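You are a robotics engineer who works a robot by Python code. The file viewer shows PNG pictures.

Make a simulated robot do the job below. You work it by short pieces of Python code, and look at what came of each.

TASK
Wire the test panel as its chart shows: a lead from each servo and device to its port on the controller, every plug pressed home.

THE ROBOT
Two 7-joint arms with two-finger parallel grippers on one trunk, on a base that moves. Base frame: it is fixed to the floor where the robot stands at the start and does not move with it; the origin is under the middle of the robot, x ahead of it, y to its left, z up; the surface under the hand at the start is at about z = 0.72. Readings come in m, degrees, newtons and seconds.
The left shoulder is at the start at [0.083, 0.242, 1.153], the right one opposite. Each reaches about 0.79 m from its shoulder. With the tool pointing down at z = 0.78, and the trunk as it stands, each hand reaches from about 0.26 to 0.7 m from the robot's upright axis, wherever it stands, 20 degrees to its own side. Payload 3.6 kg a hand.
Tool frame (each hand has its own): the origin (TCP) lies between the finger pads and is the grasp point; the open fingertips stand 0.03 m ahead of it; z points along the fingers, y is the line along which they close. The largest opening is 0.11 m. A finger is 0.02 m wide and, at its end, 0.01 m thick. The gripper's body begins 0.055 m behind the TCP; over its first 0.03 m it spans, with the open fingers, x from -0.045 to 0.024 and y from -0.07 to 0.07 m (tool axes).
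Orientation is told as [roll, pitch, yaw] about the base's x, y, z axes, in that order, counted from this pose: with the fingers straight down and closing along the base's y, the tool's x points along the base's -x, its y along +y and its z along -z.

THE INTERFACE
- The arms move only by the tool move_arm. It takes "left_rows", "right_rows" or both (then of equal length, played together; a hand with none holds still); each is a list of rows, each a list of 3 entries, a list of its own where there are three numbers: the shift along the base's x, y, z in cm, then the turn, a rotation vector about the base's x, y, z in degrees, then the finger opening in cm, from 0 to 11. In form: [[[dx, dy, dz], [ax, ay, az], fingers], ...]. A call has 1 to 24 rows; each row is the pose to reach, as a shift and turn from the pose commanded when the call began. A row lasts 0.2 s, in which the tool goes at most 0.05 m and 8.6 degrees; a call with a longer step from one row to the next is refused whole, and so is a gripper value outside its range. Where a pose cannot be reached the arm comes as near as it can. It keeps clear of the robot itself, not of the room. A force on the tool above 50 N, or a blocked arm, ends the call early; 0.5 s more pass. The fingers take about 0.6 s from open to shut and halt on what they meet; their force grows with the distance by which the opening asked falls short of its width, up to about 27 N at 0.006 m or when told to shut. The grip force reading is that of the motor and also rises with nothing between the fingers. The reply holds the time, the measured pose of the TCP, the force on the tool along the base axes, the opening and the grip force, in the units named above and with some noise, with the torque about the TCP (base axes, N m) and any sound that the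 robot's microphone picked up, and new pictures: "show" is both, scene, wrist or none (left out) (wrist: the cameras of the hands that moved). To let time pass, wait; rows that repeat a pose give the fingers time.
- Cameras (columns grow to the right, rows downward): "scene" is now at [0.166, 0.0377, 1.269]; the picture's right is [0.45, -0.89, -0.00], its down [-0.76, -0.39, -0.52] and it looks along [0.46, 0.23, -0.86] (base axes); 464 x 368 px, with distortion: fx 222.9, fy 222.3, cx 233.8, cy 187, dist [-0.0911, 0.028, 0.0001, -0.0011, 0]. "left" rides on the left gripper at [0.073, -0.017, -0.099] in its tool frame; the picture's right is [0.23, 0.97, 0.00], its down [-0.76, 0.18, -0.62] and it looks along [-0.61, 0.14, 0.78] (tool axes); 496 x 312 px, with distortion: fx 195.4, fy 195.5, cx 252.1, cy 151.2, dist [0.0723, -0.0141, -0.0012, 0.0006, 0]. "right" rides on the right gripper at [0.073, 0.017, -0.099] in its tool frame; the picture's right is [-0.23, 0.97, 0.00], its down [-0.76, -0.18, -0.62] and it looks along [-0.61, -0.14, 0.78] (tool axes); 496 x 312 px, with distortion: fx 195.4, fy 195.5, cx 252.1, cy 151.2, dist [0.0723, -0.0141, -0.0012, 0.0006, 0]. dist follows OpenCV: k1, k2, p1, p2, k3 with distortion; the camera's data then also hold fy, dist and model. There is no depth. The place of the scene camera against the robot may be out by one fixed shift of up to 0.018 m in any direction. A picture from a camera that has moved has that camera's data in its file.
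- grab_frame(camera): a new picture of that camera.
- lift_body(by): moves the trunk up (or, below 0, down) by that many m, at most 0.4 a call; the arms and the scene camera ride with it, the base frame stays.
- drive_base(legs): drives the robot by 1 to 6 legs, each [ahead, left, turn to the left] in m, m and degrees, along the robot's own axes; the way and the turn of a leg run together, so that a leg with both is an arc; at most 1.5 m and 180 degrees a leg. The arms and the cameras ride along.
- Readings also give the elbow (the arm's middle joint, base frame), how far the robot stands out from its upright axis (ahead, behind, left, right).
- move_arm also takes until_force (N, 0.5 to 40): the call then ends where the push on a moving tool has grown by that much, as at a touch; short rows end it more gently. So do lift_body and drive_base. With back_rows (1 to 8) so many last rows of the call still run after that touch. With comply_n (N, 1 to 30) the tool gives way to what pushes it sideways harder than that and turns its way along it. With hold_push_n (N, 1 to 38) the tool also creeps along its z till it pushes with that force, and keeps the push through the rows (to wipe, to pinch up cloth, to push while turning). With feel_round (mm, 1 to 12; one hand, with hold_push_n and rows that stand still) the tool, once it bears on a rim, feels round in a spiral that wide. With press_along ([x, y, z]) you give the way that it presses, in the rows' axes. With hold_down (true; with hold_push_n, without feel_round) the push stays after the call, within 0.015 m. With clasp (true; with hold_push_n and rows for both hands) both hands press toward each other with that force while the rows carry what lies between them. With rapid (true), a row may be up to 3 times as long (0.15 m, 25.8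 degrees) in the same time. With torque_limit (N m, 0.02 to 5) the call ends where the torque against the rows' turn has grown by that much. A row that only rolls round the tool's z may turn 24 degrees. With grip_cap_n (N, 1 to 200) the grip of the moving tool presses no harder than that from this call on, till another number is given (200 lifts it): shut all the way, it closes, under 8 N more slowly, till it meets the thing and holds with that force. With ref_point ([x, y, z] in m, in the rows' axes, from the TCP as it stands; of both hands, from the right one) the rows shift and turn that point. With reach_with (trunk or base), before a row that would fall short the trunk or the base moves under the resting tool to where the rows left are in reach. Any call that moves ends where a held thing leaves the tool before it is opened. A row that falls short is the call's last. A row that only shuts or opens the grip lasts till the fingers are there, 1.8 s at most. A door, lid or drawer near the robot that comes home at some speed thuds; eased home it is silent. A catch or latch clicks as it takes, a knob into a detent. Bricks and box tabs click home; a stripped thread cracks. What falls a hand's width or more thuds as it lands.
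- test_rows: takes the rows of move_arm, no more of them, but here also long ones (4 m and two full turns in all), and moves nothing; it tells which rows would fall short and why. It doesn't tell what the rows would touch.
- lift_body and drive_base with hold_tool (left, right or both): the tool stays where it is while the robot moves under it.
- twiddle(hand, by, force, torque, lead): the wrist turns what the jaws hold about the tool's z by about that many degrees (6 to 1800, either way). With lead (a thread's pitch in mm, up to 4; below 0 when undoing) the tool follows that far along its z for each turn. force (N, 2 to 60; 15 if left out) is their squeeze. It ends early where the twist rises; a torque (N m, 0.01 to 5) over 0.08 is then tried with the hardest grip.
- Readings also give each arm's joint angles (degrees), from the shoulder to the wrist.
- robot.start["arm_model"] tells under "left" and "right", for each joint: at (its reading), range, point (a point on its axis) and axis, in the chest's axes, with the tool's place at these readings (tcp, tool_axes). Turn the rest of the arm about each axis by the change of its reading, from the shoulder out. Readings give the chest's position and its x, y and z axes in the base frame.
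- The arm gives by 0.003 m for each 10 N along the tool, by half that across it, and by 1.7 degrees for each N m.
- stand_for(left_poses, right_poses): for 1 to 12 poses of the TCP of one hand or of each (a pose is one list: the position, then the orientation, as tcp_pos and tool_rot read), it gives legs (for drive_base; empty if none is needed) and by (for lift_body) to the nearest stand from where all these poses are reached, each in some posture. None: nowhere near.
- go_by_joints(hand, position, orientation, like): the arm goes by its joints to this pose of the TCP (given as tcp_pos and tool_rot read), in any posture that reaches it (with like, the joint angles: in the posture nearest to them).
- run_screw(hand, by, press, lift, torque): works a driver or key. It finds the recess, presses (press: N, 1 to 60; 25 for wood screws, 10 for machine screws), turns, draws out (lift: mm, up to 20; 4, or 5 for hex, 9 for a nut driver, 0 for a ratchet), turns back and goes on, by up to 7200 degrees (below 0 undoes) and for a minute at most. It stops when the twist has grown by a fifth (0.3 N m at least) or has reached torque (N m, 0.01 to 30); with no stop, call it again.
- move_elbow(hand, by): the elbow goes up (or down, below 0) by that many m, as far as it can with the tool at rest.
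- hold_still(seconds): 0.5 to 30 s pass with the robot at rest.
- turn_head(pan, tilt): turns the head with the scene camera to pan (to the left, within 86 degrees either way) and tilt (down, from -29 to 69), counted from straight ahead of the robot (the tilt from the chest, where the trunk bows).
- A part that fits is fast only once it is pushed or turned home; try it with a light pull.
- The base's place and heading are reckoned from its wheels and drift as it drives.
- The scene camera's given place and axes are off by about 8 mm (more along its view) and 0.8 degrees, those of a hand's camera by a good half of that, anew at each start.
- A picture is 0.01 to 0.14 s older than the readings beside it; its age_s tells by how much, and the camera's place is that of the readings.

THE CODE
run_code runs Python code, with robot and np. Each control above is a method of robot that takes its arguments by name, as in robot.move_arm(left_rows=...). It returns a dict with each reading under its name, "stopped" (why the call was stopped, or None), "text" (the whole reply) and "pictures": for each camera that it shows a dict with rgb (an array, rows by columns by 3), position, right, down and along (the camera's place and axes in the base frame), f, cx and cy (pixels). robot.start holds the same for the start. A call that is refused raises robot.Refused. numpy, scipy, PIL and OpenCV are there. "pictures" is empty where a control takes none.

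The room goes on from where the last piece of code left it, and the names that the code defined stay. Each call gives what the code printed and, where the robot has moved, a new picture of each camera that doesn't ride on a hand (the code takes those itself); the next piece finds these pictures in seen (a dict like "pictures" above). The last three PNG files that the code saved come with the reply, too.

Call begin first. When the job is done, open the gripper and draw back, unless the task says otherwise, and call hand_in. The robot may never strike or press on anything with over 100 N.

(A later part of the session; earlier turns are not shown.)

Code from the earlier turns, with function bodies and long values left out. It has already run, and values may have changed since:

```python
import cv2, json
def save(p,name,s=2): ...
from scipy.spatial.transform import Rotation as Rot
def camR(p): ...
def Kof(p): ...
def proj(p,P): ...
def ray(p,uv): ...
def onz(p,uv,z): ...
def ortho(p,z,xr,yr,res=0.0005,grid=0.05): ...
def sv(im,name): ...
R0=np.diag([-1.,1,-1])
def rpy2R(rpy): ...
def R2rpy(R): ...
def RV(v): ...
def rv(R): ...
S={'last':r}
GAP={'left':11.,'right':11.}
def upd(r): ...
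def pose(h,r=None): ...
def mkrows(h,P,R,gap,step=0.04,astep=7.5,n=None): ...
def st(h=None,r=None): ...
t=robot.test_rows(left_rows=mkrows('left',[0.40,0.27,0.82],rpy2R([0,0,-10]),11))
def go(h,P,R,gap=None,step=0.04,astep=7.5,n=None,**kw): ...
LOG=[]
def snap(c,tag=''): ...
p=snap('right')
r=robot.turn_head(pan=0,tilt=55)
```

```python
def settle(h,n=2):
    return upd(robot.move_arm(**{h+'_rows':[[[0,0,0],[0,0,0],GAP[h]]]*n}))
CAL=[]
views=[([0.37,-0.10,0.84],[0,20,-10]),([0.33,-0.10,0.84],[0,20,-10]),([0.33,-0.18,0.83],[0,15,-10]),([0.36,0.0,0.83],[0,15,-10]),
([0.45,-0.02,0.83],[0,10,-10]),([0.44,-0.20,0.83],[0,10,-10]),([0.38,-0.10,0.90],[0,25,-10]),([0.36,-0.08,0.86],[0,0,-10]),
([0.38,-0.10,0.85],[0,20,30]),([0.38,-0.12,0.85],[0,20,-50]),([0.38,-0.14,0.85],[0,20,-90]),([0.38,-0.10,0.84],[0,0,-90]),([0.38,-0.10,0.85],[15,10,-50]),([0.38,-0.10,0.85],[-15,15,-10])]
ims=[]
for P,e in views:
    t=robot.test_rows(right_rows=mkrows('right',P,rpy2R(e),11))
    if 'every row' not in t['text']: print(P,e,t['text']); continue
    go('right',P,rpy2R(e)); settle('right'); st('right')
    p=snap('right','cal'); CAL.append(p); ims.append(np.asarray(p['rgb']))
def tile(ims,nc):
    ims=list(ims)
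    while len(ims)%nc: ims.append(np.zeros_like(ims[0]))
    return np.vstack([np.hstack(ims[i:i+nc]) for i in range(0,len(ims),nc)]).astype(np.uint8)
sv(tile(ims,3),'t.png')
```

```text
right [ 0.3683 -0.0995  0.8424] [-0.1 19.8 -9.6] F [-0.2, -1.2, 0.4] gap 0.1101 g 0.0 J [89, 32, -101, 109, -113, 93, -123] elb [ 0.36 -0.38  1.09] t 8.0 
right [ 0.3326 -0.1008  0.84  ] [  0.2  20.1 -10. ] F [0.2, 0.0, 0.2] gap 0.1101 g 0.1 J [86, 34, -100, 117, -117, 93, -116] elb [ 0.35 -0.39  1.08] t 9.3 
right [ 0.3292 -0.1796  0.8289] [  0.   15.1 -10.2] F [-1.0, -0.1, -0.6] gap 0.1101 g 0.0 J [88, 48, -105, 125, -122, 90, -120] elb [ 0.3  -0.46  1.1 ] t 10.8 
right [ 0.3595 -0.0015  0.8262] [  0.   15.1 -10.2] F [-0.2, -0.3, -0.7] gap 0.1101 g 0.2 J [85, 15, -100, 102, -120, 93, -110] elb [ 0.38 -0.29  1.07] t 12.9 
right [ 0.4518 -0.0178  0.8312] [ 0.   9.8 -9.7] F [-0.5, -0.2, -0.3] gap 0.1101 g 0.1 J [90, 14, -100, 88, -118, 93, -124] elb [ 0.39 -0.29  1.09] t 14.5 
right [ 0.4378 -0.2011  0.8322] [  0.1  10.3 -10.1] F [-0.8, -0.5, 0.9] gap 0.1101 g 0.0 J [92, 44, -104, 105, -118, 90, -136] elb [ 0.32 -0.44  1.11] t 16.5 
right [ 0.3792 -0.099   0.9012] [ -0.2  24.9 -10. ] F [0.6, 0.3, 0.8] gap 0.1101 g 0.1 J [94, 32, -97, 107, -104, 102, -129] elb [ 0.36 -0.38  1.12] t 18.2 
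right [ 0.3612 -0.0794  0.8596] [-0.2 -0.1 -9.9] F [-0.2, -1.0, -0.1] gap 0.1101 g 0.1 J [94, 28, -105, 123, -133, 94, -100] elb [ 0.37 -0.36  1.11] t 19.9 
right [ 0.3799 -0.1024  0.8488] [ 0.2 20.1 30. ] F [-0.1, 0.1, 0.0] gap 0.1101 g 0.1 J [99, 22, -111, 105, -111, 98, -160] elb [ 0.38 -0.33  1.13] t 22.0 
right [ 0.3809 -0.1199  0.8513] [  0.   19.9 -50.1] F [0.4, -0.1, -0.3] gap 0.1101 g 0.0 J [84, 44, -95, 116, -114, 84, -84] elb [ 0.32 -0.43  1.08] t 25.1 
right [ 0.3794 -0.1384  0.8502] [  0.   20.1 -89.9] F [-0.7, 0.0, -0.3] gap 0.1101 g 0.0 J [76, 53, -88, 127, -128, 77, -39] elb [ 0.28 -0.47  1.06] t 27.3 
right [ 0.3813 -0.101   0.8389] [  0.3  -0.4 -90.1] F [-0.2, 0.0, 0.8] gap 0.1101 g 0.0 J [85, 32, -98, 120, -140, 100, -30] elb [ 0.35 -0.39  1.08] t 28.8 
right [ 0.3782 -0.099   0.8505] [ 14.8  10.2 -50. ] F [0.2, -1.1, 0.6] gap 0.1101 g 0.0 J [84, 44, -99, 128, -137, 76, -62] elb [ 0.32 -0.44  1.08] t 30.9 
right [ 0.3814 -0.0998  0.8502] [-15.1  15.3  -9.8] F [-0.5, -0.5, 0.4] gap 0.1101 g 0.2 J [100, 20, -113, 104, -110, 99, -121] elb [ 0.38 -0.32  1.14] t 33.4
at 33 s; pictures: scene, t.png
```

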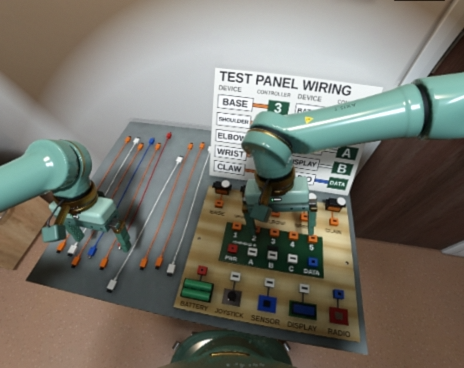

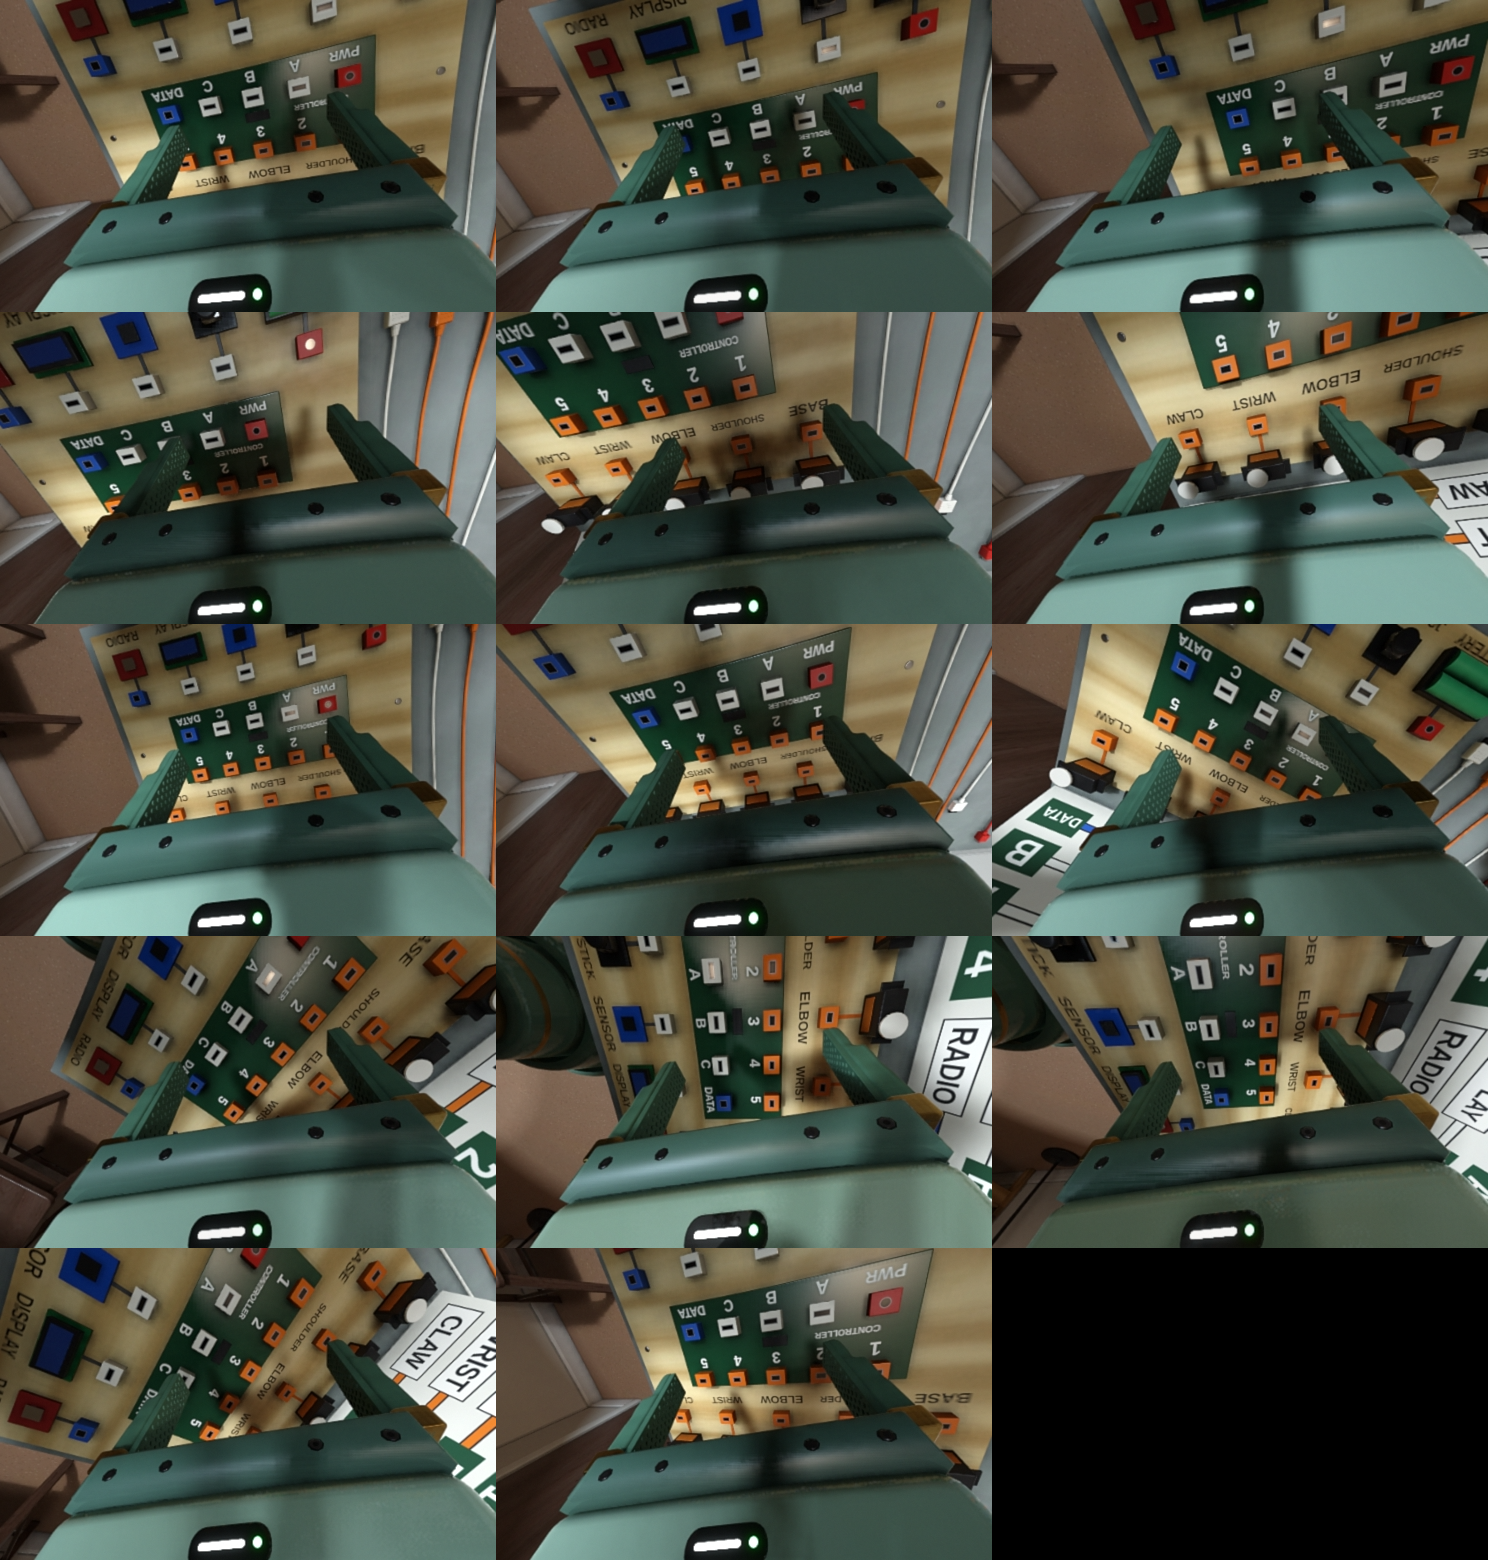

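```python
go('right',[0.36,-0.33,0.95],rpy2R([0,0,-10]))
views=[([0.37,0.05,0.86],[0,20,-10]),([0.33,-0.02,0.84],[0,20,-10]),([0.37,-0.08,0.84],[0,15,-10]),([0.45,-0.02,0.83],[0,10,-10]),
([0.38,0.0,0.90],[0,25,-10]),([0.38,-0.02,0.85],[0,20,30]),([0.38,0.0,0.85],[0,0,-10]),([0.38,-0.02,0.85],[0,20,-50]),([0.38,-0.05,0.85],[0,15,-95]),([0.38,-0.02,0.84],[0,-10,-95]),([0.42,-0.02,0.86],[0,5,-140]),([0.40,-0.02,0.85],[-15,10,-50])]
ims=[]
for P,e in views:
    t=robot.test_rows(left_rows=mkrows('left',P,rpy2R(e),11))
    if 'every row' not in t['text']: print(P,e,t['text']); continue
    go('left',P,rpy2R(e)); settle('left'); st('left')
    p=snap('left','cal'); CAL.append(p); ims.append(np.asarray(p['rgb']))
sv(tile(ims,3),'t.png')
```

```text
left [0.3711 0.0499 0.8597] [  0.1  20.  -10.1] F [-0.1, -0.4, 0.1] gap 0.1099 g 0.1 J [71, 19, -77, 102, 131, -132, 121] elb [0.35 0.32 1.01] t 37.5 
left [ 0.3305 -0.02    0.8401] [  0.1  20.  -10.1] F [-0.2, 0.4, 0.3] gap 0.1099 g 0.1 J [68, 8, -81, 99, 125, -128, 126] elb [0.35 0.25 0.99] t 39.1 
left [ 0.3689 -0.0799  0.84  ] [ -0.3  14.9 -10.1] F [0.5, 0.6, 0.7] gap 0.1099 g 0.1 J [69, -4, -78, 84, 118, -129, 120] elb [0.35 0.19 1.  ] t 40.5 
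left [ 0.4507 -0.0201  0.8299] [  0.2  10.  -10. ] F [0.0, -0.1, 0.4] gap 0.1099 g 0.1 J [68, 3, -72, 79, 111, -130, 106] elb [0.35 0.23 0.99] t 42.2 
left [0.3807 0.0025 0.901 ] [ 0.1 24.8 -9.8] F [-0.1, 0.0, 0.3] gap 0.1099 g 0.1 J [80, 10, -80, 92, 143, -132, 123] elb [0.38 0.27 1.05] t 43.9 
left [ 0.3801 -0.02    0.8501] [-0.3 20.  29.9] F [0.4, 0.0, 0.9] gap 0.1099 g 0.0 J [69, 14, -76, 98, 116, -113, 147] elb [0.35 0.29 1.  ] t 46.0 
left [3.777e-01 2.000e-04 8.486e-01] [ 0.   0.1 -9.8] F [0.0, -0.7, 0.0] gap 0.1099 g 0.1 J [70, 13, -80, 109, 106, -125, 124] elb [0.35 0.28 1.  ] t 48.1 
left [ 0.3813 -0.0198  0.8505] [ -0.3  19.9 -50.1] F [-0.5, -0.4, 0.2] gap 0.1099 g 0.1 J [76, 0, -85, 87, 132, -141, 92] elb [0.37 0.21 1.02] t 50.2 
left [ 0.379  -0.0508  0.8525] [  0.4  15.2 -95.1] F [1.1, -0.3, 0.2] gap 0.1099 g 0.1 J [76, -4, -88, 91, 119, -140, 52] elb [0.37 0.19 1.03] t 52.5 
left [ 0.3809 -0.0193  0.839 ] [ -0.1 -10.  -95.1] F [0.0, 0.7, -0.7] gap 0.1099 g 0.0 J [56, 12, -67, 109, 97, -126, 30] elb [0.31 0.28 0.94] t 54.4 
left [ 0.4193 -0.0215  0.8588] [  -0.2    4.7 -139.9] F [0.0, 0.0, -0.4] gap 0.1099 g 0.0 J [66, 6, -72, 98, 106, -140, -5] elb [0.35 0.24 0.98] t 56.9 
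left [ 0.4    -0.0191  0.8506] [-14.7  10.3 -49.8] F [0.3, 0.1, -0.2] gap 0.1099 g 0.1 J [75, 9, -81, 89, 123, -118, 70] elb [0.37 0.26 1.02] t 60.5
at 61 s; pictures: scene, t.png
```

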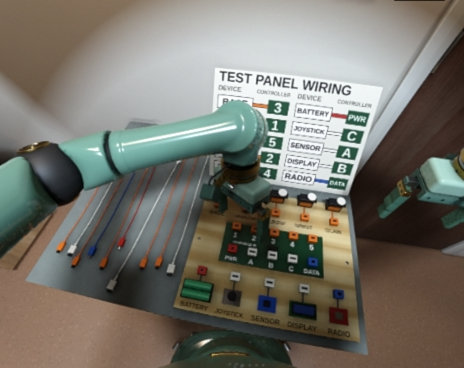

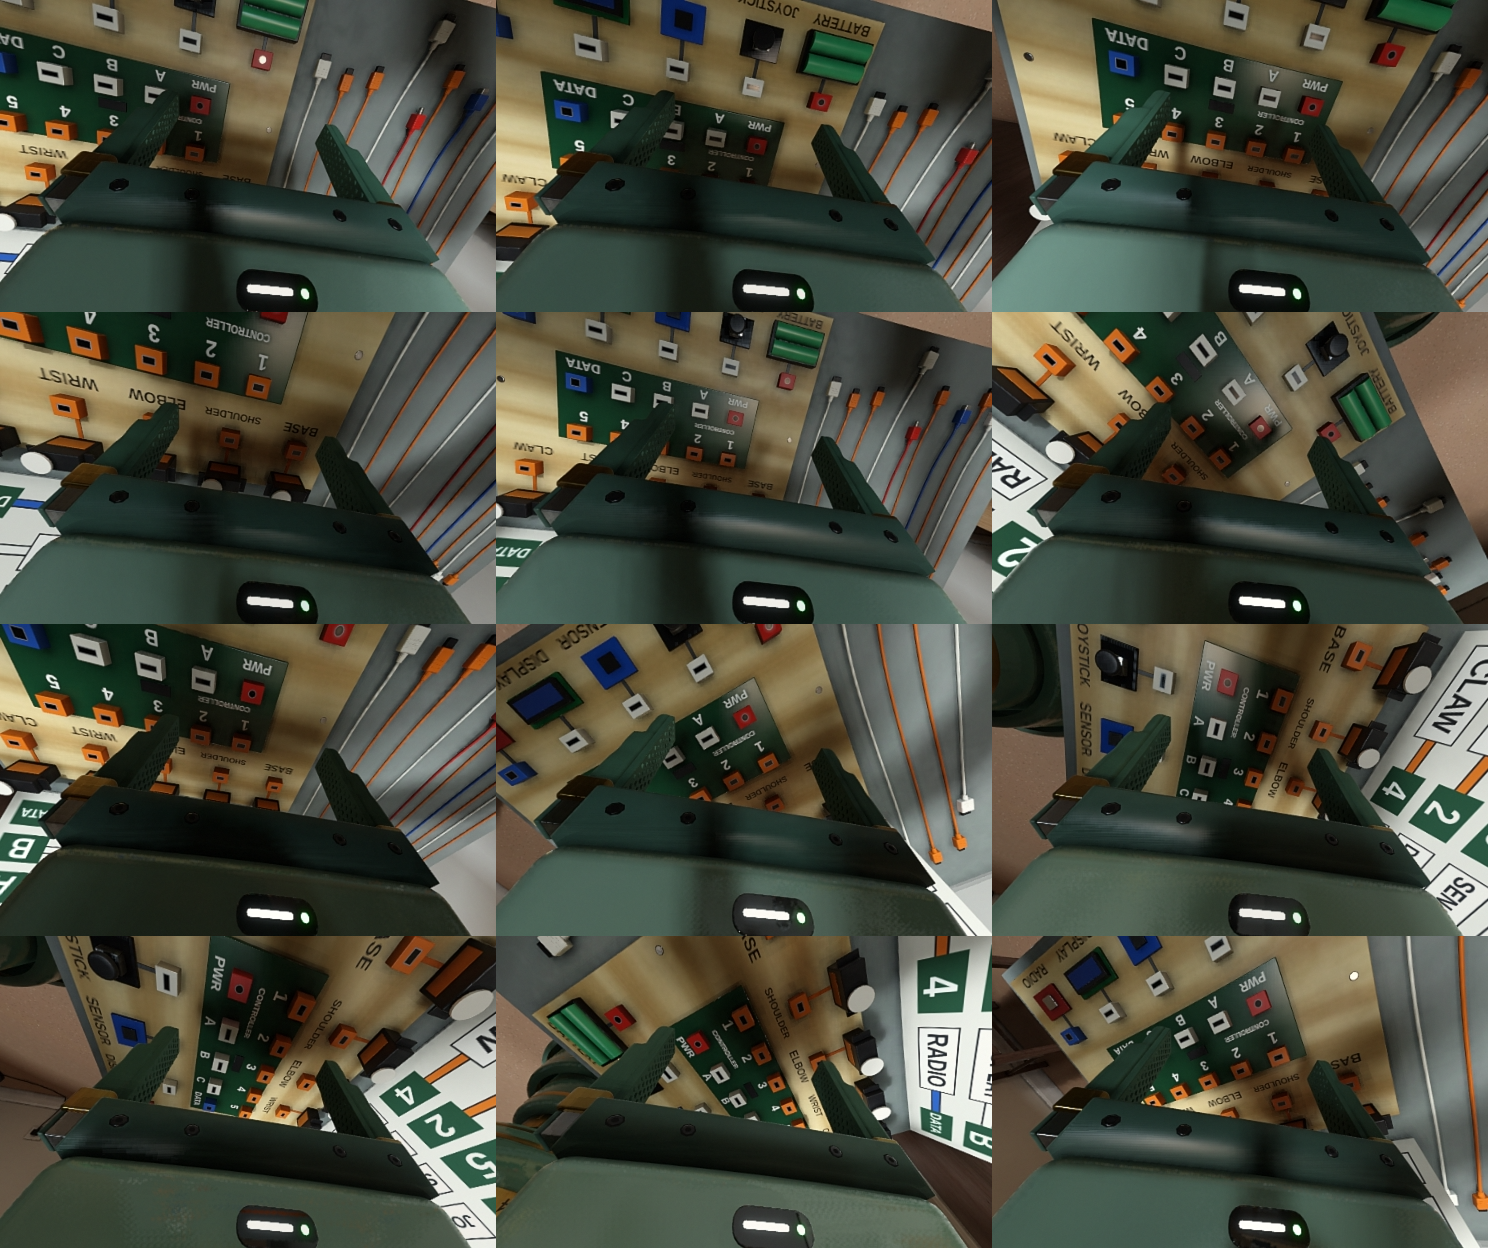

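```python
go('left',[0.36,0.33,0.92],rpy2R([0,0,-10]))
def mk(polys):
    m=np.zeros((312,496),np.uint8)
    for q in polys: cv2.fillPoly(m,[np.array(q,np.int32)],255)
    return cv2.dilate(m,np.ones((7,7),np.uint8))
MASK={'right':mk([[(65,262),(88,215),(110,203),(390,162),(415,157),(447,176),(457,216),(496,270),(496,312),(35,312)],[(110,205),(145,152),(168,127),(180,125),(190,143),(165,197)],[(326,95),(340,91),(362,110),(385,128),(420,157),(360,170),(326,118)]]),
'left':mk([[(40,198),(60,168),(82,151),(105,158),(380,203),(400,205),(439,260),(470,312),(0,312),(0,283),(55,226)],[(98,150),(136,107),(165,90),(179,92),(180,117),(148,168)],[(325,124),(337,125),(362,153),(392,205),(337,197),(315,140)]])}
def tri(obs):
    A=np.zeros((3,3));b=np.zeros(3)
    for p,uv in obs:
        d=ray(p,uv)[0]; M=np.eye(3)-np.outer(d,d); A+=M;b+=M@p['position']
    return np.linalg.solve(A,b)
a,b=LOG[1],LOG[2]
f3=lambda u,v:((u+.5)/3-.5,(v+.5)/3-.5)
for n,ua,ub in [('DATA',(549,260),(476,351)),('B',(743,213),(755,291)),('PWR',(959,159),(1081,215)),('3',(770,344),(791,467)),('RADIO',(384,146),(229,190)),('screw',(1163,147),(1387,196)),('screw2',(415,324),(301,427))]:
    print(n,tri([(a,f3(*ua)),(b,f3(*ub))]))
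sv(ortho(CAL[6],0.745,(0.2,0.55),(-0.32,0.15),0.0004),'o.png')
```

```text
DATA [ 0.32602646 -0.19554899  0.74097364]
B [ 0.34322844 -0.09843821  0.75040111]
PWR [ 0.36012117 -0.00525277  0.74633059]
3 [ 0.4022684  -0.10957446  0.74532851]
RADIO [ 0.25320493 -0.24538035  0.73587206]
screw [0.39101003 0.07893747 0.72708547]
screw2 [ 0.32530488 -0.28828993  0.72180295]
at 63 s; pictures: scene, o.png
```

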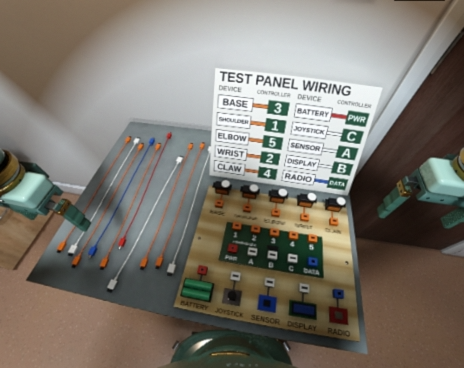

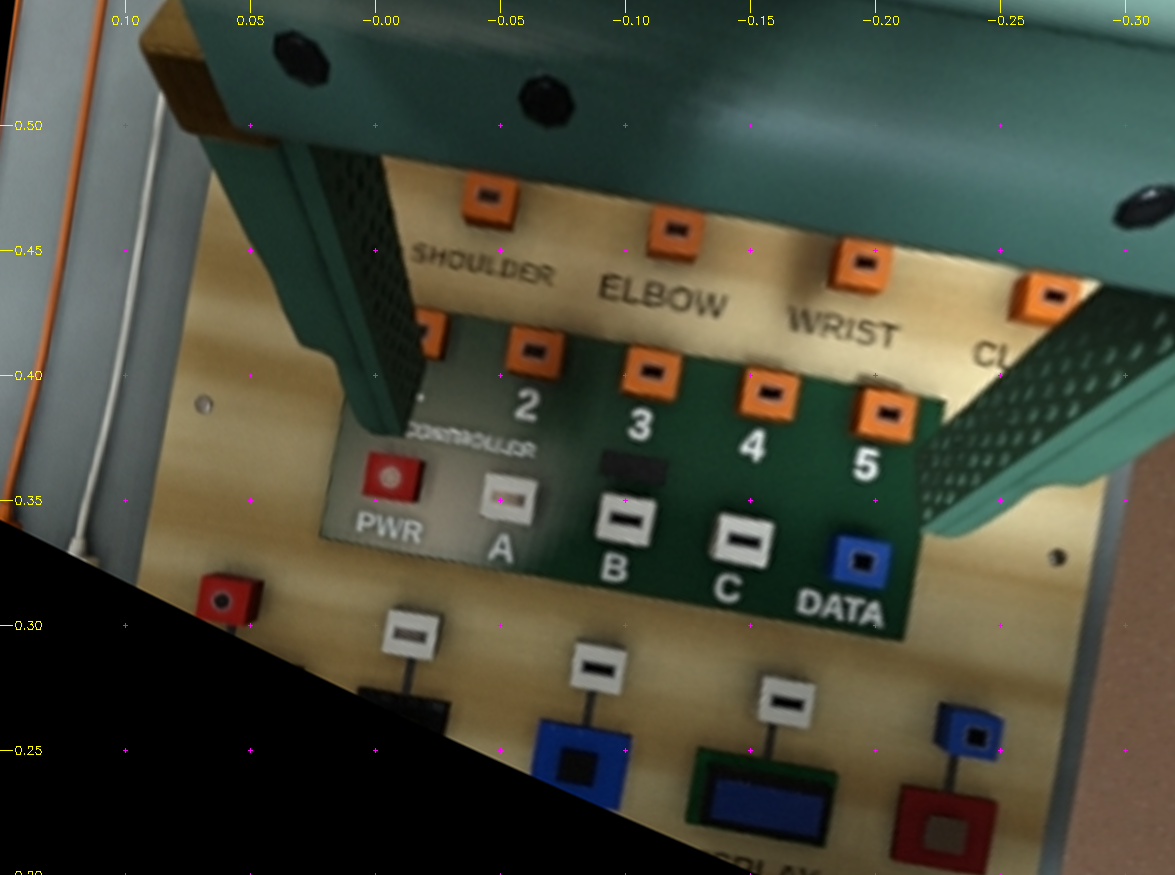

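```python
YAW=-10.2
def Rz(a): return RV([0,0,a])
px=lambda c,r:np.array([0.55-r*0.0004,0.15-c*0.0004,0.745])
SK={}
ey=Rz(YAW)@[0,1,0]; ex=Rz(YAW)@[1,0,0]
for names,c,pit in [(['BASE','SHOULDER','ELBOW','WRIST','CLAW'],px(677,229),0.076),(['1','2','3','4','5'],px(652,372),0.048),(['PWR','A','B','C','DATA'],px(626,519),0.048),(['BATTERY','JOYSTICK','SENSOR','DISPLAY','RADIO'],px(598,668),0.076)]:
    for i,n in enumerate(names): SK[n]=c+ey*pit*(2-i)
KIND={n:'o' for n in SK}
for n in ['A','B','C','JOYSTICK','SENSOR','DISPLAY']: KIND[n]='w'
for n in ['PWR','BATTERY']: KIND[n]='r'
for n in ['DATA','RADIO']: KIND[n]='b'
def patch(p,C,eu,ev,hu,hv,res,mask=None):
    # image rows go along -eu, columns along -ev
    us=np.arange(-int(round(hu/res)),int(round(hu/res))+1)*-res; vs=np.arange(-int(round(hv/res)),int(round(hv/res))+1)*-res
    U,V=np.meshgrid(us,vs,indexing='ij')
    P=np.array(C)+U[...,None]*eu+V[...,None]*ev
    uv=proj(p,P.reshape(-1,3)).reshape(U.shape+(2,)).astype(np.float32)
    im=cv2.remap(np.asarray(p['rgb']).astype(np.uint8),uv[...,0],uv[...,1],cv2.INTER_CUBIC)
    if mask is None: return im
    m=cv2.remap(mask,uv[...,0],uv[...,1],cv2.INTER_NEAREST,borderMode=cv2.BORDER_CONSTANT,borderValue=255)
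    return im,m
ims=[]
for n in ['3','B','PWR','DATA','ELBOW','SENSOR']:
    for p in [LOG[2],CAL[0],CAL[2],CAL[10],CAL[16],CAL[20]]:
        ims.append(patch(p,SK[n],ex,ey,0.016,0.016,0.00016))
sv(tile(ims,6),'t.png')
```

```text
at 63 s; pictures: t.png
```

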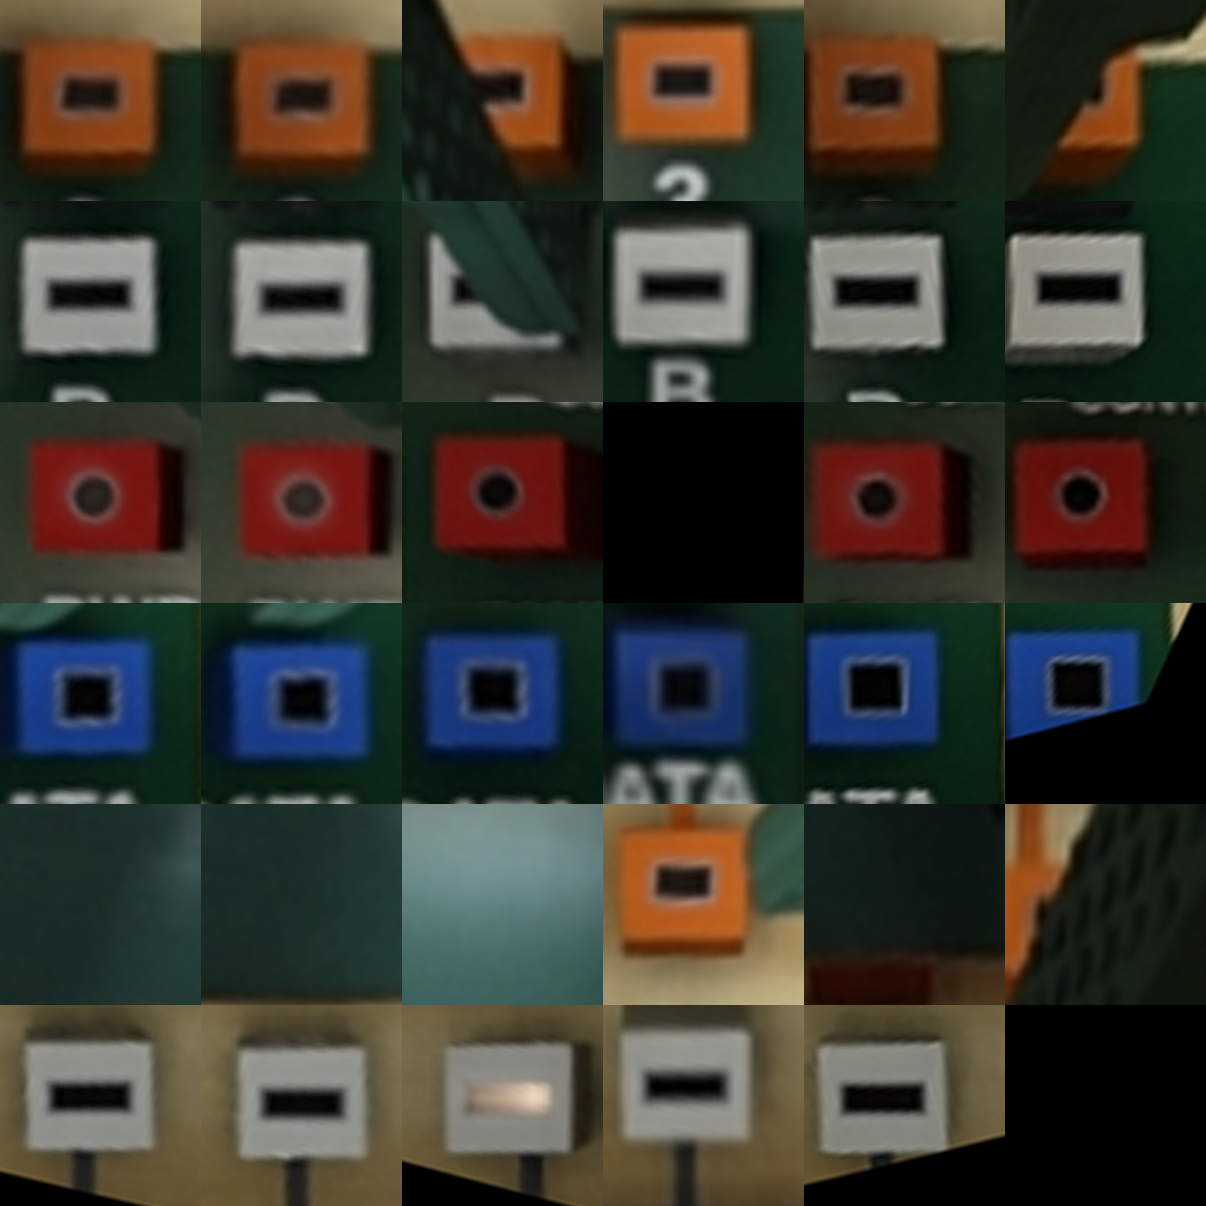

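```python
from scipy.optimize import least_squares
HOLE={'o':(0.005,0.009),'w':(0.0045,0.013),'r':(0.0062,0.0062),'b':(0.0075,0.008)}
def templ(k,res):
    U,V=np.meshgrid(np.arange(-int(0.007/res),int(0.007/res)+1)*res,np.arange(-int(0.009/res),int(0.009/res)+1)*res,indexing='ij')
    a,b=HOLE[k]
    d=np.hypot(U,V)-a/2 if k=='r' else np.maximum(abs(U)-a/2,abs(V)-b/2)
    return cv2.GaussianBlur(np.clip(d/res+0.5,0,1).astype(np.float32),(0,0),0.0005/res)
def subpk(sc):
    _,mx,_,(c,r)=cv2.minMaxLoc(sc)
    if r in(0,sc.shape[0]-1) or c in(0,sc.shape[1]-1): return None
    f=lambda a,b,c:0.5*(a-c)/(a-2*b+c-1e-12)
    return mx,r+f(sc[r-1,c],sc[r,c],sc[r+1,c])-(sc.shape[0]-1)/2,c+f(sc[r,c-1],sc[r,c],sc[r,c+1])-(sc.shape[1]-1)/2
def findhole(p,n,mask,srch=0.006,thr=0.8):
    res=0.0002
    im,m=patch(p,SK[n],ex,ey,0.007+srch,0.009+srch,res,mask)
    g=im.max(2).astype(np.float32); T=templ(KIND[n],res)
    q=subpk(cv2.matchTemplate(g,T,cv2.TM_CCOEFF_NORMED))
    if q is None or q[0]<thr: return None
    r0=int(g.shape[0]/2+q[1]); c0=int(g.shape[1]/2+q[2])
    if m[max(0,r0-30):r0+30,max(0,c0-40):c0+40].any(): return None
    P=SK[n]-ex*q[1]*res-ey*q[2]*res
    return proj(p,P)[0],P,q[0]
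# nominal hand-eye
HE0={}
for h in ['left','right']:
    ts=[];rs=[]
    for p in CAL:
        if p['cam']!=h: continue
        P,R=pose(h,p['st']); ts.append(R.T@(p['position']-P)); rs.append(R.T@camR(p).T)
    HE0[h]=(np.mean(ts,0),Rot.from_matrix(np.array(rs)).mean().as_matrix())
    print(h,HE0[h][0],np.std(ts,0),np.std([rv(x@HE0[h][1].T) for x in rs],0))
OBS=[]
for i,p in enumerate(CAL):
    for n in SK:
        o=findhole(p,n,MASK[p['cam']])
        if o: OBS.append((i,n,o[0]))
print(len(OBS),{n:sum(o[1]==n for o in OBS) for n in SK})
names=list(SK)
def corr(p,x6,e6=None):
    q=dict(p); Rc=camR(p).T  # cam axes in base
    q['position']=p['position']+Rc@x6[:3]; Rn=Rc@Rot.from_rotvec(x6[3:]).as_matrix()
    if e6 is not None:
        q['position']=q['position']+e6[:3]; Rn=Rot.from_rotvec(e6[3:]).as_matrix()@Rn
    q['right'],q['down'],q['along']=Rn.T; return q
def resid(x,sp=0.0003,sr=0.0015):
    he={'left':x[:6],'right':x[6:12]}; Pn=x[12:72].reshape(20,3); E=x[72:].reshape(-1,6); out=[]
    for i,p in enumerate(CAL):
        ob=[o for o in OBS if o[0]==i]
        if ob:
            q=corr(p,he[p['cam']],E[i]); out.append(((proj(q,Pn[[names.index(o[1]) for o in ob]])-np.array([o[2] for o in ob]))/0.15).ravel())
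    out.append((E/np.array([sp]*3+[sr]*3)).ravel()); out.append(x[:12]/np.array(([0.005]*3+[0.01]*3)*2))
    return np.concatenate(out)
x0=np.r_[np.zeros(12),np.array([SK[n] for n in names]).ravel(),np.zeros(6*len(CAL))]
sol=least_squares(resid,x0,loss='soft_l1',x_scale=0.001)
x=sol.x; rr=resid(x)[:2*len(OBS)]*0.15
print('rms px',rr.std(),np.abs(rr).max()); print(x[:6]*1000,x[6:12]*1000)
E=x[72:].reshape(-1,6); print(E.std(0)*1000)
for n,P in zip(names,x[12:72].reshape(20,3)): print(n,np.round(P,4),np.round([P@ex,P@ey],4))
```

```text
left [ 0.0733171  -0.01725521 -0.09887715] [0.00076723 0.00083341 0.00070727] [0.09440317 0.10023976 0.07823648]
right [ 0.07318079  0.01530372 -0.09857115] [0.00149674 0.00114214 0.00105716] [0.06008986 0.08051297 0.09911612]
226 {'BASE': 4, 'SHOULDER': 4, 'ELBOW': 3, 'WRIST': 7, 'CLAW': 3, '1': 16, '2': 20, '3': 17, '4': 16, '5': 9, 'PWR': 15, 'A': 20, 'B': 19, 'C': 16, 'DATA': 12, 'BATTERY': 5, 'JOYSTICK': 6, 'SENSOR': 13, 'DISPLAY': 12, 'RADIO': 9}
rms px 0.059994424806385165 0.38339567595232893
[-0.17694622  1.67309401 -6.23845139 -9.79605722 -2.87488226  1.46575493] [ 0.08115297  1.86816104 -5.3351734  -4.35251077  7.42556368 -2.36790238]
[0.44155319 0.65624481 0.47892317 1.22555952 1.19651476 0.83206977]
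BASE [0.4906 0.0359 0.745 ] [0.4765 0.1222]
SHOULDER [ 0.4774 -0.0412  0.7445] [0.4772 0.044 ]
ELBOW [ 0.464  -0.1185  0.7445] [ 0.4776 -0.0345]
WRIST [ 0.4506 -0.1957  0.7447] [ 0.4781 -0.1128]
CLAW [ 0.4373 -0.2732  0.7446] [ 0.4787 -0.1914]
1 [ 0.421  -0.0131  0.7497] [0.4167 0.0617]
2 [ 0.4128 -0.0607  0.7497] [0.417  0.0134]
3 [ 0.4045 -0.1081  0.7497] [ 0.4173 -0.0348]
4 [ 0.3963 -0.1557  0.7496] [ 0.4176 -0.0831]
5 [ 0.3881 -0.2032  0.7497] [ 0.4179 -0.1312]
PWR [ 0.3616 -0.0028  0.7498] [0.3564 0.0612]
A [ 0.3533 -0.0504  0.7497] [0.3567 0.013 ]
B [ 0.3451 -0.0978  0.7499] [ 0.3569 -0.0352]
C [ 0.3368 -0.1452  0.7499] [ 0.3572 -0.0833]
DATA [ 0.3285 -0.1928  0.7498] [ 0.3575 -0.1315]
BATTERY [0.3105 0.0671 0.7452] [0.2937 0.121 ]
JOYSTICK [ 0.2971 -0.01    0.7451] [0.2942 0.0427]
SENSOR [ 0.2838 -0.0872  0.7449] [ 0.2947 -0.0356]
DISPLAY [ 0.2704 -0.1643  0.7448] [ 0.2953 -0.1139]
RADIO [ 0.2571 -0.2414  0.7447] [ 0.2958 -0.1921]
at 63 s; pictures: none, as the robot has not moved
```

```python
HEC={'left':x[:6].copy(),'right':x[6:12].copy()}
for n,P in zip(names,x[12:72].reshape(20,3)): SK[n]=P.copy()
YAW=-9.8; ey=Rz(YAW)@[0,1,0]; ex=Rz(YAW)@[1,0,0]; ez=np.array([0,0,1.])
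def snap(c,tag=''):
    p=robot.grab_frame(camera=c)['pictures'][c]; p['tag']=tag; p['cam']=c; p['st']={k:v for k,v in S['last'].items() if k!='pictures'}
    if c in HEC:
        raw={k:p[k] for k in ['position','right','down','along']}
        p=corr(p,HEC[c]); p['raw']=raw
    LOG.append(p); return p
for i in range(5):
    r=upd(robot.hold_still(seconds=0.5)); 
    for h in ['left','right']:
        p=snap(h); P,R=pose(h)
        print(h,P,r[h+'_tool_rot'],p['raw']['position'],np.round(R.T@(p['raw']['position']-P),4),r['chest position'])
for p in CAL:
    P,R=pose(p['cam'],p['st']); print(p['cam'],np.round(R.T@(p['position']-P),4),np.round((p['position']-P-R@HE0[p['cam']][0])*1000,1))
```

```text
left [0.3587 0.3321 0.9218] [-0.2, 0.2, -10.1] [0.284  0.328  1.0204] [ 0.0732 -0.0175 -0.0983] [0.0648, -0.0007, 1.1554]
right [ 0.3555 -0.334   0.9488] [0.2, -0.1, -10.0] [ 0.2866 -0.3049  1.0458] [ 0.0727  0.017  -0.0971] [0.0648, -0.0007, 1.1554]
left [0.3587 0.3321 0.9217] [-0.2, 0.2, -10.1] [0.2839 0.328  1.0204] [ 0.0733 -0.0175 -0.0984] [0.0646, -0.0006, 1.1554]
right [ 0.3553 -0.3339  0.9489] [0.1, -0.1, -10.0] [ 0.2865 -0.3049  1.0459] [ 0.0726  0.0168 -0.0971] [0.0646, -0.0006, 1.1554]
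left [0.3587 0.332  0.9217] [-0.2, 0.2, -10.1] [0.2839 0.328  1.0204] [ 0.0733 -0.0174 -0.0984] [0.0646, -0.0006, 1.1554]
right [ 0.3553 -0.3339  0.9489] [0.1, -0.1, -10.0] [ 0.2865 -0.3048  1.0459] [ 0.0726  0.0169 -0.0971] [0.0646, -0.0006, 1.1554]
left [0.3587 0.332  0.9217] [-0.2, 0.2, -10.1] [0.2839 0.328  1.0204] [ 0.0733 -0.0174 -0.0984] [0.0646, -0.0006, 1.1554]
right [ 0.3553 -0.3339  0.9489] [0.1, -0.1, -10.0] [ 0.2865 -0.3049  1.0459] [ 0.0726  0.0168 -0.0971] [0.0646, -0.0006, 1.1554]
left [0.3587 0.332  0.9217] [-0.2, 0.2, -10.1] [0.2839 0.328  1.0204] [ 0.0733 -0.0174 -0.0984] [0.0646, -0.0006, 1.1554]
right [ 0.3553 -0.3339  0.9489] [0.1, -0.1, -10.0] [ 0.2865 -0.3049  1.0459] [ 0.0726  0.0168 -0.0971] [0.0646, -0.0006, 1.1554]
right [ 0.0722  0.0138 -0.0973] [ 0.2 -1.6 -1.5]
right [ 0.0732  0.0166 -0.0971] [-0.3  1.4 -1.4]
right [ 0.0731  0.0156 -0.099 ] [0.3 0.3 0.4]
right [ 0.0735  0.0162 -0.0993] [0.1 0.9 0.8]
right [ 0.0756  0.0155 -0.1003] [-2.   0.6  2.1]
right [ 0.0731  0.0158 -0.0999] [0.4 0.5 1.3]
right [ 0.0732  0.0149 -0.0987] [ 0.  -0.4  0.1]
right [ 0.0741  0.0141 -0.0982] [-1.1 -1.  -0.4]
right [ 0.0752  0.0155 -0.0993] [-1.6 -0.6  1.4]
right [ 0.0733  0.0159 -0.0981] [ 0.3  0.6 -0.4]
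right [ 0.0713  0.0177 -0.0996] [ 2.4 -2.1  0.3]
right [ 0.0694  0.0132 -0.099 ] [-2.1 -3.7  0.5]
right [ 0.0727  0.015  -0.0972] [ 0.2 -0.1 -1.5]
right [ 0.0744  0.0144 -0.097 ] [-1.7 -1.  -0.9]
left [ 0.074  -0.0158 -0.0995] [-0.2  1.5  0.8]
left [ 0.0741 -0.017  -0.0987] [-0.7  0.4  0.1]
left [ 0.073  -0.0174 -0.0994] [ 0.4 -0.2  0.4]
left [ 0.0719 -0.0167 -0.0995] [1.6 0.3 0.4]
left [ 0.0734 -0.0168 -0.0986] [-0.1  0.5 -0.2]
left [ 0.0738 -0.0167 -0.0971] [-1.2 -0.  -1.5]
left [ 0.0737 -0.018  -0.0992] [-0.5 -0.6  0.3]
left [ 0.0731 -0.0191 -0.0999] [-1.  -1.6  0.9]
left [ 0.0727 -0.0173 -0.0983] [-0.1 -0.5 -0.7]
left [ 0.0725 -0.0177 -0.0984] [-0.5 -0.8 -0.4]
left [ 0.0748 -0.0165 -0.0986] [ 1.6  0.4 -0.1]
left [ 0.0729 -0.0181 -0.0992] [-0.2 -0.9  0.5]
at 65 s; pictures: scene
```

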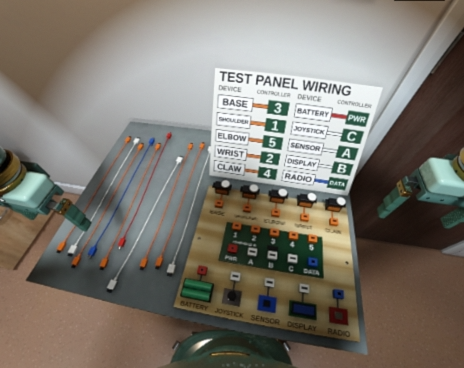

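```python
def resid2(x): return resid(x,0.002,0.004)
sol2=least_squares(resid2,x,loss='soft_l1',x_scale=0.001); x2=sol2.x; E2=x2[72:].reshape(-1,6)
print(x2[:12]*1000, E2.std(0)*1000)
D=[]
for p,e in zip(CAL,E2):
    P,R=pose(p['cam'],p['st']); d=(P+R@HE0[p['cam']][0]-p['position'])*1000
    dr=np.radians(rv(R@HE0[p['cam']][1]@camR(p)))*1000
    D.append(np.r_[d,dr]); print(p['cam'],sum(o[0]==len(D)-1 for o in OBS),np.round(d,1),np.round(e[:3]*1000,1),'|',np.round(dr,1),np.round(e[3:]*1000,1))
D=np.array(D)
print([round(np.corrcoef(D[:,k],E2[:,k])[0,1],2) for k in range(6)])
for n,P in zip(names,x2[12:72].reshape(20,3)): print(n,np.round((P-SK[n])*1000,1),end='; ')
```

```text
[-0.33017528  0.98286185 -4.76932201 -9.98689699 -3.6813464   2.36680258
  0.1099612   1.03479828 -3.9994366  -4.76477037  6.68375238 -1.32268351] [0.66601447 0.87745985 0.60865787 0.82094328 0.57950966 0.96058319]
right 11 [-0.2  1.6  1.5] [0.6 1.4 0.2] | [-0.2 -2.7  1.4] [ 0.  -0.8  0.9]
right 7 [ 0.3 -1.4  1.4] [ 0.5 -0.2  1. ] | [ 0.3 -1.2  0.5] [-0.1 -1.2  0.8]
right 9 [-0.3 -0.3 -0.4] [-0.4 -0.4 -0.2] | [ 1.7  0.7 -0.7] [ 0.6 -0.1 -0.7]
right 9 [-0.1 -0.9 -0.8] [-0.6 -0.4 -0.4] | [-0.4  0.8  0.7] [-0.8  0.8  2.1]
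right 11 [ 2.  -0.6 -2.1] [ 1.3 -0.8 -0.1] | [ 0.2 -2.1 -1.3] [ 0.4  0.3 -0.5]
right 6 [-0.4 -0.5 -1.3] [-0.5 -0.9 -0.5] | [1.9 0.7 0.6] [ 0.9 -1.1 -0.3]
right 13 [-0.   0.4 -0.1] [0.4 0.9 0.6] | [-0.1 -0.9  0.4] [ 0.2 -0.7  1. ]
right 12 [1.1 1.  0.4] [-0.5  0.8  0.7] | [-0.5  0.7  2.6] [ 1.2 -0.1  0.4]
right 12 [ 1.6  0.6 -1.4] [ 0.6  0.6 -0.4] | [-0.4 -0.  -2.6] [-1.1 -0.9 -2. ]
right 12 [-0.3 -0.6  0.4] [-0.3 -0.7 -0.7] | [ 0.6 -0.2 -0.9] [ 0.8 -0.1 -0.9]
right 9 [-2.4  2.1 -0.3] [-1.9  0.6 -1. ] | [1.1 1.7 0.1] [ 1.   0.8 -0.7]
right 10 [ 2.1  3.7 -0.5] [ 0.9  3.2 -0.4] | [-1.8 -0.6 -2.9] [-1.4 -0.8 -0.6]
right 11 [-0.2  0.1  1.5] [ 0.1 -0.4  1.2] | [ 0.3  2.5 -1.1] [0.6 0.6 1. ]
right 11 [1.7 1.  0.9] [ 0.2  0.7 -0.2] | [-0.2  3.   3. ] [-1.4  0.9  0.9]
left 4 [ 0.2 -1.5 -0.8] [ 0.4 -0.8 -0.5] | [ 2.2  1.4 -2.3] [ 0.2 -0.2 -0.5]
left 6 [ 0.7 -0.4 -0.1] [-0.1 -0.1  0.4] | [ 2.3  0.7 -0.2] [0.3 0.1 1.8]
left 11 [-0.4  0.2 -0.4] [-0.9 -0.3 -0.7] | [-2.9  0.1 -0.7] [-0.5  0.1 -1.5]
left 5 [-1.6 -0.3 -0.4] [-0.9  0.4  0.4] | [ 1.1 -2.2  0.8] [ 0.1  0.1 -0.9]
left 5 [ 0.1 -0.5  0.2] [ 0.1 -0.8  0.9] | [-1.3 -2.3 -0.7] [-1.2 -0.1 -0.1]
left 7 [1.2 0.  1.5] [-0.2 -0.2  1.1] | [1.5 0.6 0.1] [ 0.4  0.2 -0.6]
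left 9 [ 0.5  0.6 -0.3] [-0.  -0.1 -0.1] | [0.3 2.5 3.2] [0.4 0.1 0.8]
left 5 [ 1.   1.6 -0.9] [ 0.8 -0.1 -0.7] | [-3.1 -0.8  0.3] [-0.   0.4  0.4]
left 7 [0.1 0.5 0.7] [ 0.8 -0.8  0.2] | [ 1.7 -1.1 -0.4] [ 1.3 -0.  -0.9]
left 8 [0.5 0.8 0.4] [-0.1  0.2  0. ] | [-0.9 -0.2 -1.9] [-1.1  0.9  0.1]
left 6 [-1.6 -0.4  0.1] [-0.4 -0.6 -0. ] | [3.  0.2 0.1] [-1.4  0.4  0.7]
left 10 [ 0.2  0.9 -0.5] [ 0.1  0.5 -0.8] | [-0.5  0.9  1.2] [-0.  -0.2  0.2]
[np.float64(0.73), np.float64(0.82), np.float64(0.61), np.float64(0.36), np.float64(0.41), np.float64(0.5)]
BASE [-0.3 -0.5 -1.2]; SHOULDER [-0.4 -0.4 -1. ]; ELBOW [-0.5 -0.1 -0.9]; WRIST [-0.5  0.  -1. ]; CLAW [-0.6  0.3 -1. ]; 1 [-0.2 -0.3 -1.1]; 2 [-0.3 -0.2 -1.1]; 3 [-0.3 -0.1 -1.2]; 4 [-0.3 -0.  -1.1]; 5 [-0.4  0.1 -1.1]; PWR [-0.1 -0.3 -1.1]; A [-0.1 -0.2 -1.2]; B [-0.2 -0.1 -1.1]; C [-0.2  0.  -1.1]; DATA [-0.2  0.1 -1.1]; BATTERY [ 0.1 -0.  -1.7]; JOYSTICK [ 0.  -0.2 -1.1]; SENSOR [-0.  -0.  -1.2]; DISPLAY [-0.1  0.1 -1.2]; RADIO [-0.1  0.4 -0.9];
at 65 s; pictures: none, as the robot has not moved
```

```python
HE0['left']=(np.array([0.073,-0.0172,-0.099]),HE0['left'][1]); HE0['right']=(np.array([0.073,0.0172,-0.099]),HE0['right'][1])
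def toolcam(h,rgb=None,x6=None):
    p={'f':195.4,'fy':195.5,'cx':252.1,'cy':151.2,'dist':np.array([0.0723,-0.0141,-0.0012,0.0006,0]),'position':HE0[h][0].copy(),'rgb':rgb}
    p['right'],p['down'],p['along']=HE0[h][1].T
    return corr(p,HEC[h] if x6 is None else x6)
def crop(p,c,hw,s,lines=(),pts=()):
    im=np.asarray(p['rgb']).astype(np.uint8); c=np.array(c,float); hw=np.array(hw if np.ndim(hw) else [hw,hw]); o=c-hw
    M=np.array([[s,0,-o[0]*s],[0,s,-o[1]*s]],float)
    out=cv2.warpAffine(im,M,(int(2*hw[0]*s),int(2*hw[1]*s)),flags=cv2.INTER_CUBIC)
    for L in lines:
        col=(255,255,0)
        if isinstance(L,tuple): L,col=L
        uv=proj(p,np.array(L))
        if (uv<-9000).any(): continue
        cv2.polylines(out,[np.round((uv-o)*s*16).astype(np.int32)],False,col,1,cv2.LINE_AA,4)
    for P in pts:
        uv=(proj(p,P)[0]-o)*s; cv2.drawMarker(out,(int(round(uv[0])),int(round(uv[1]))),(255,0,255),cv2.MARKER_CROSS,9,1)
    return out
def fingerlines(g):
    return [[[0.01,s*g/2,-0.03],[0.01,s*g/2,0.03],[-0.01,s*g/2,0.03],[-0.01,s*g/2,-0.03]] for s in(1,-1)]
FV=[];ims=[]
for g in [11,5,1.5]:
    rows=[[[0,0,0],[0,0,0],g]]*2
    upd(robot.move_arm(left_rows=rows,right_rows=rows)); GAP['left']=GAP['right']=g
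    for h in ['left','right']:
        p=snap(h); gg=S['last'][h+'_finger_gap']; FV.append((h,gg,p)); print(h,gg)
        ims.append(crop(toolcam(h,p['rgb']),(252,135),(110,55),3.5,fingerlines(gg)))
sv(tile(ims,2),'t.png')
```

```text
left 0.1099
right 0.1101
left 0.0498
right 0.0497
left 0.0151
right 0.0145
at 68 s; pictures: scene, t.png
```

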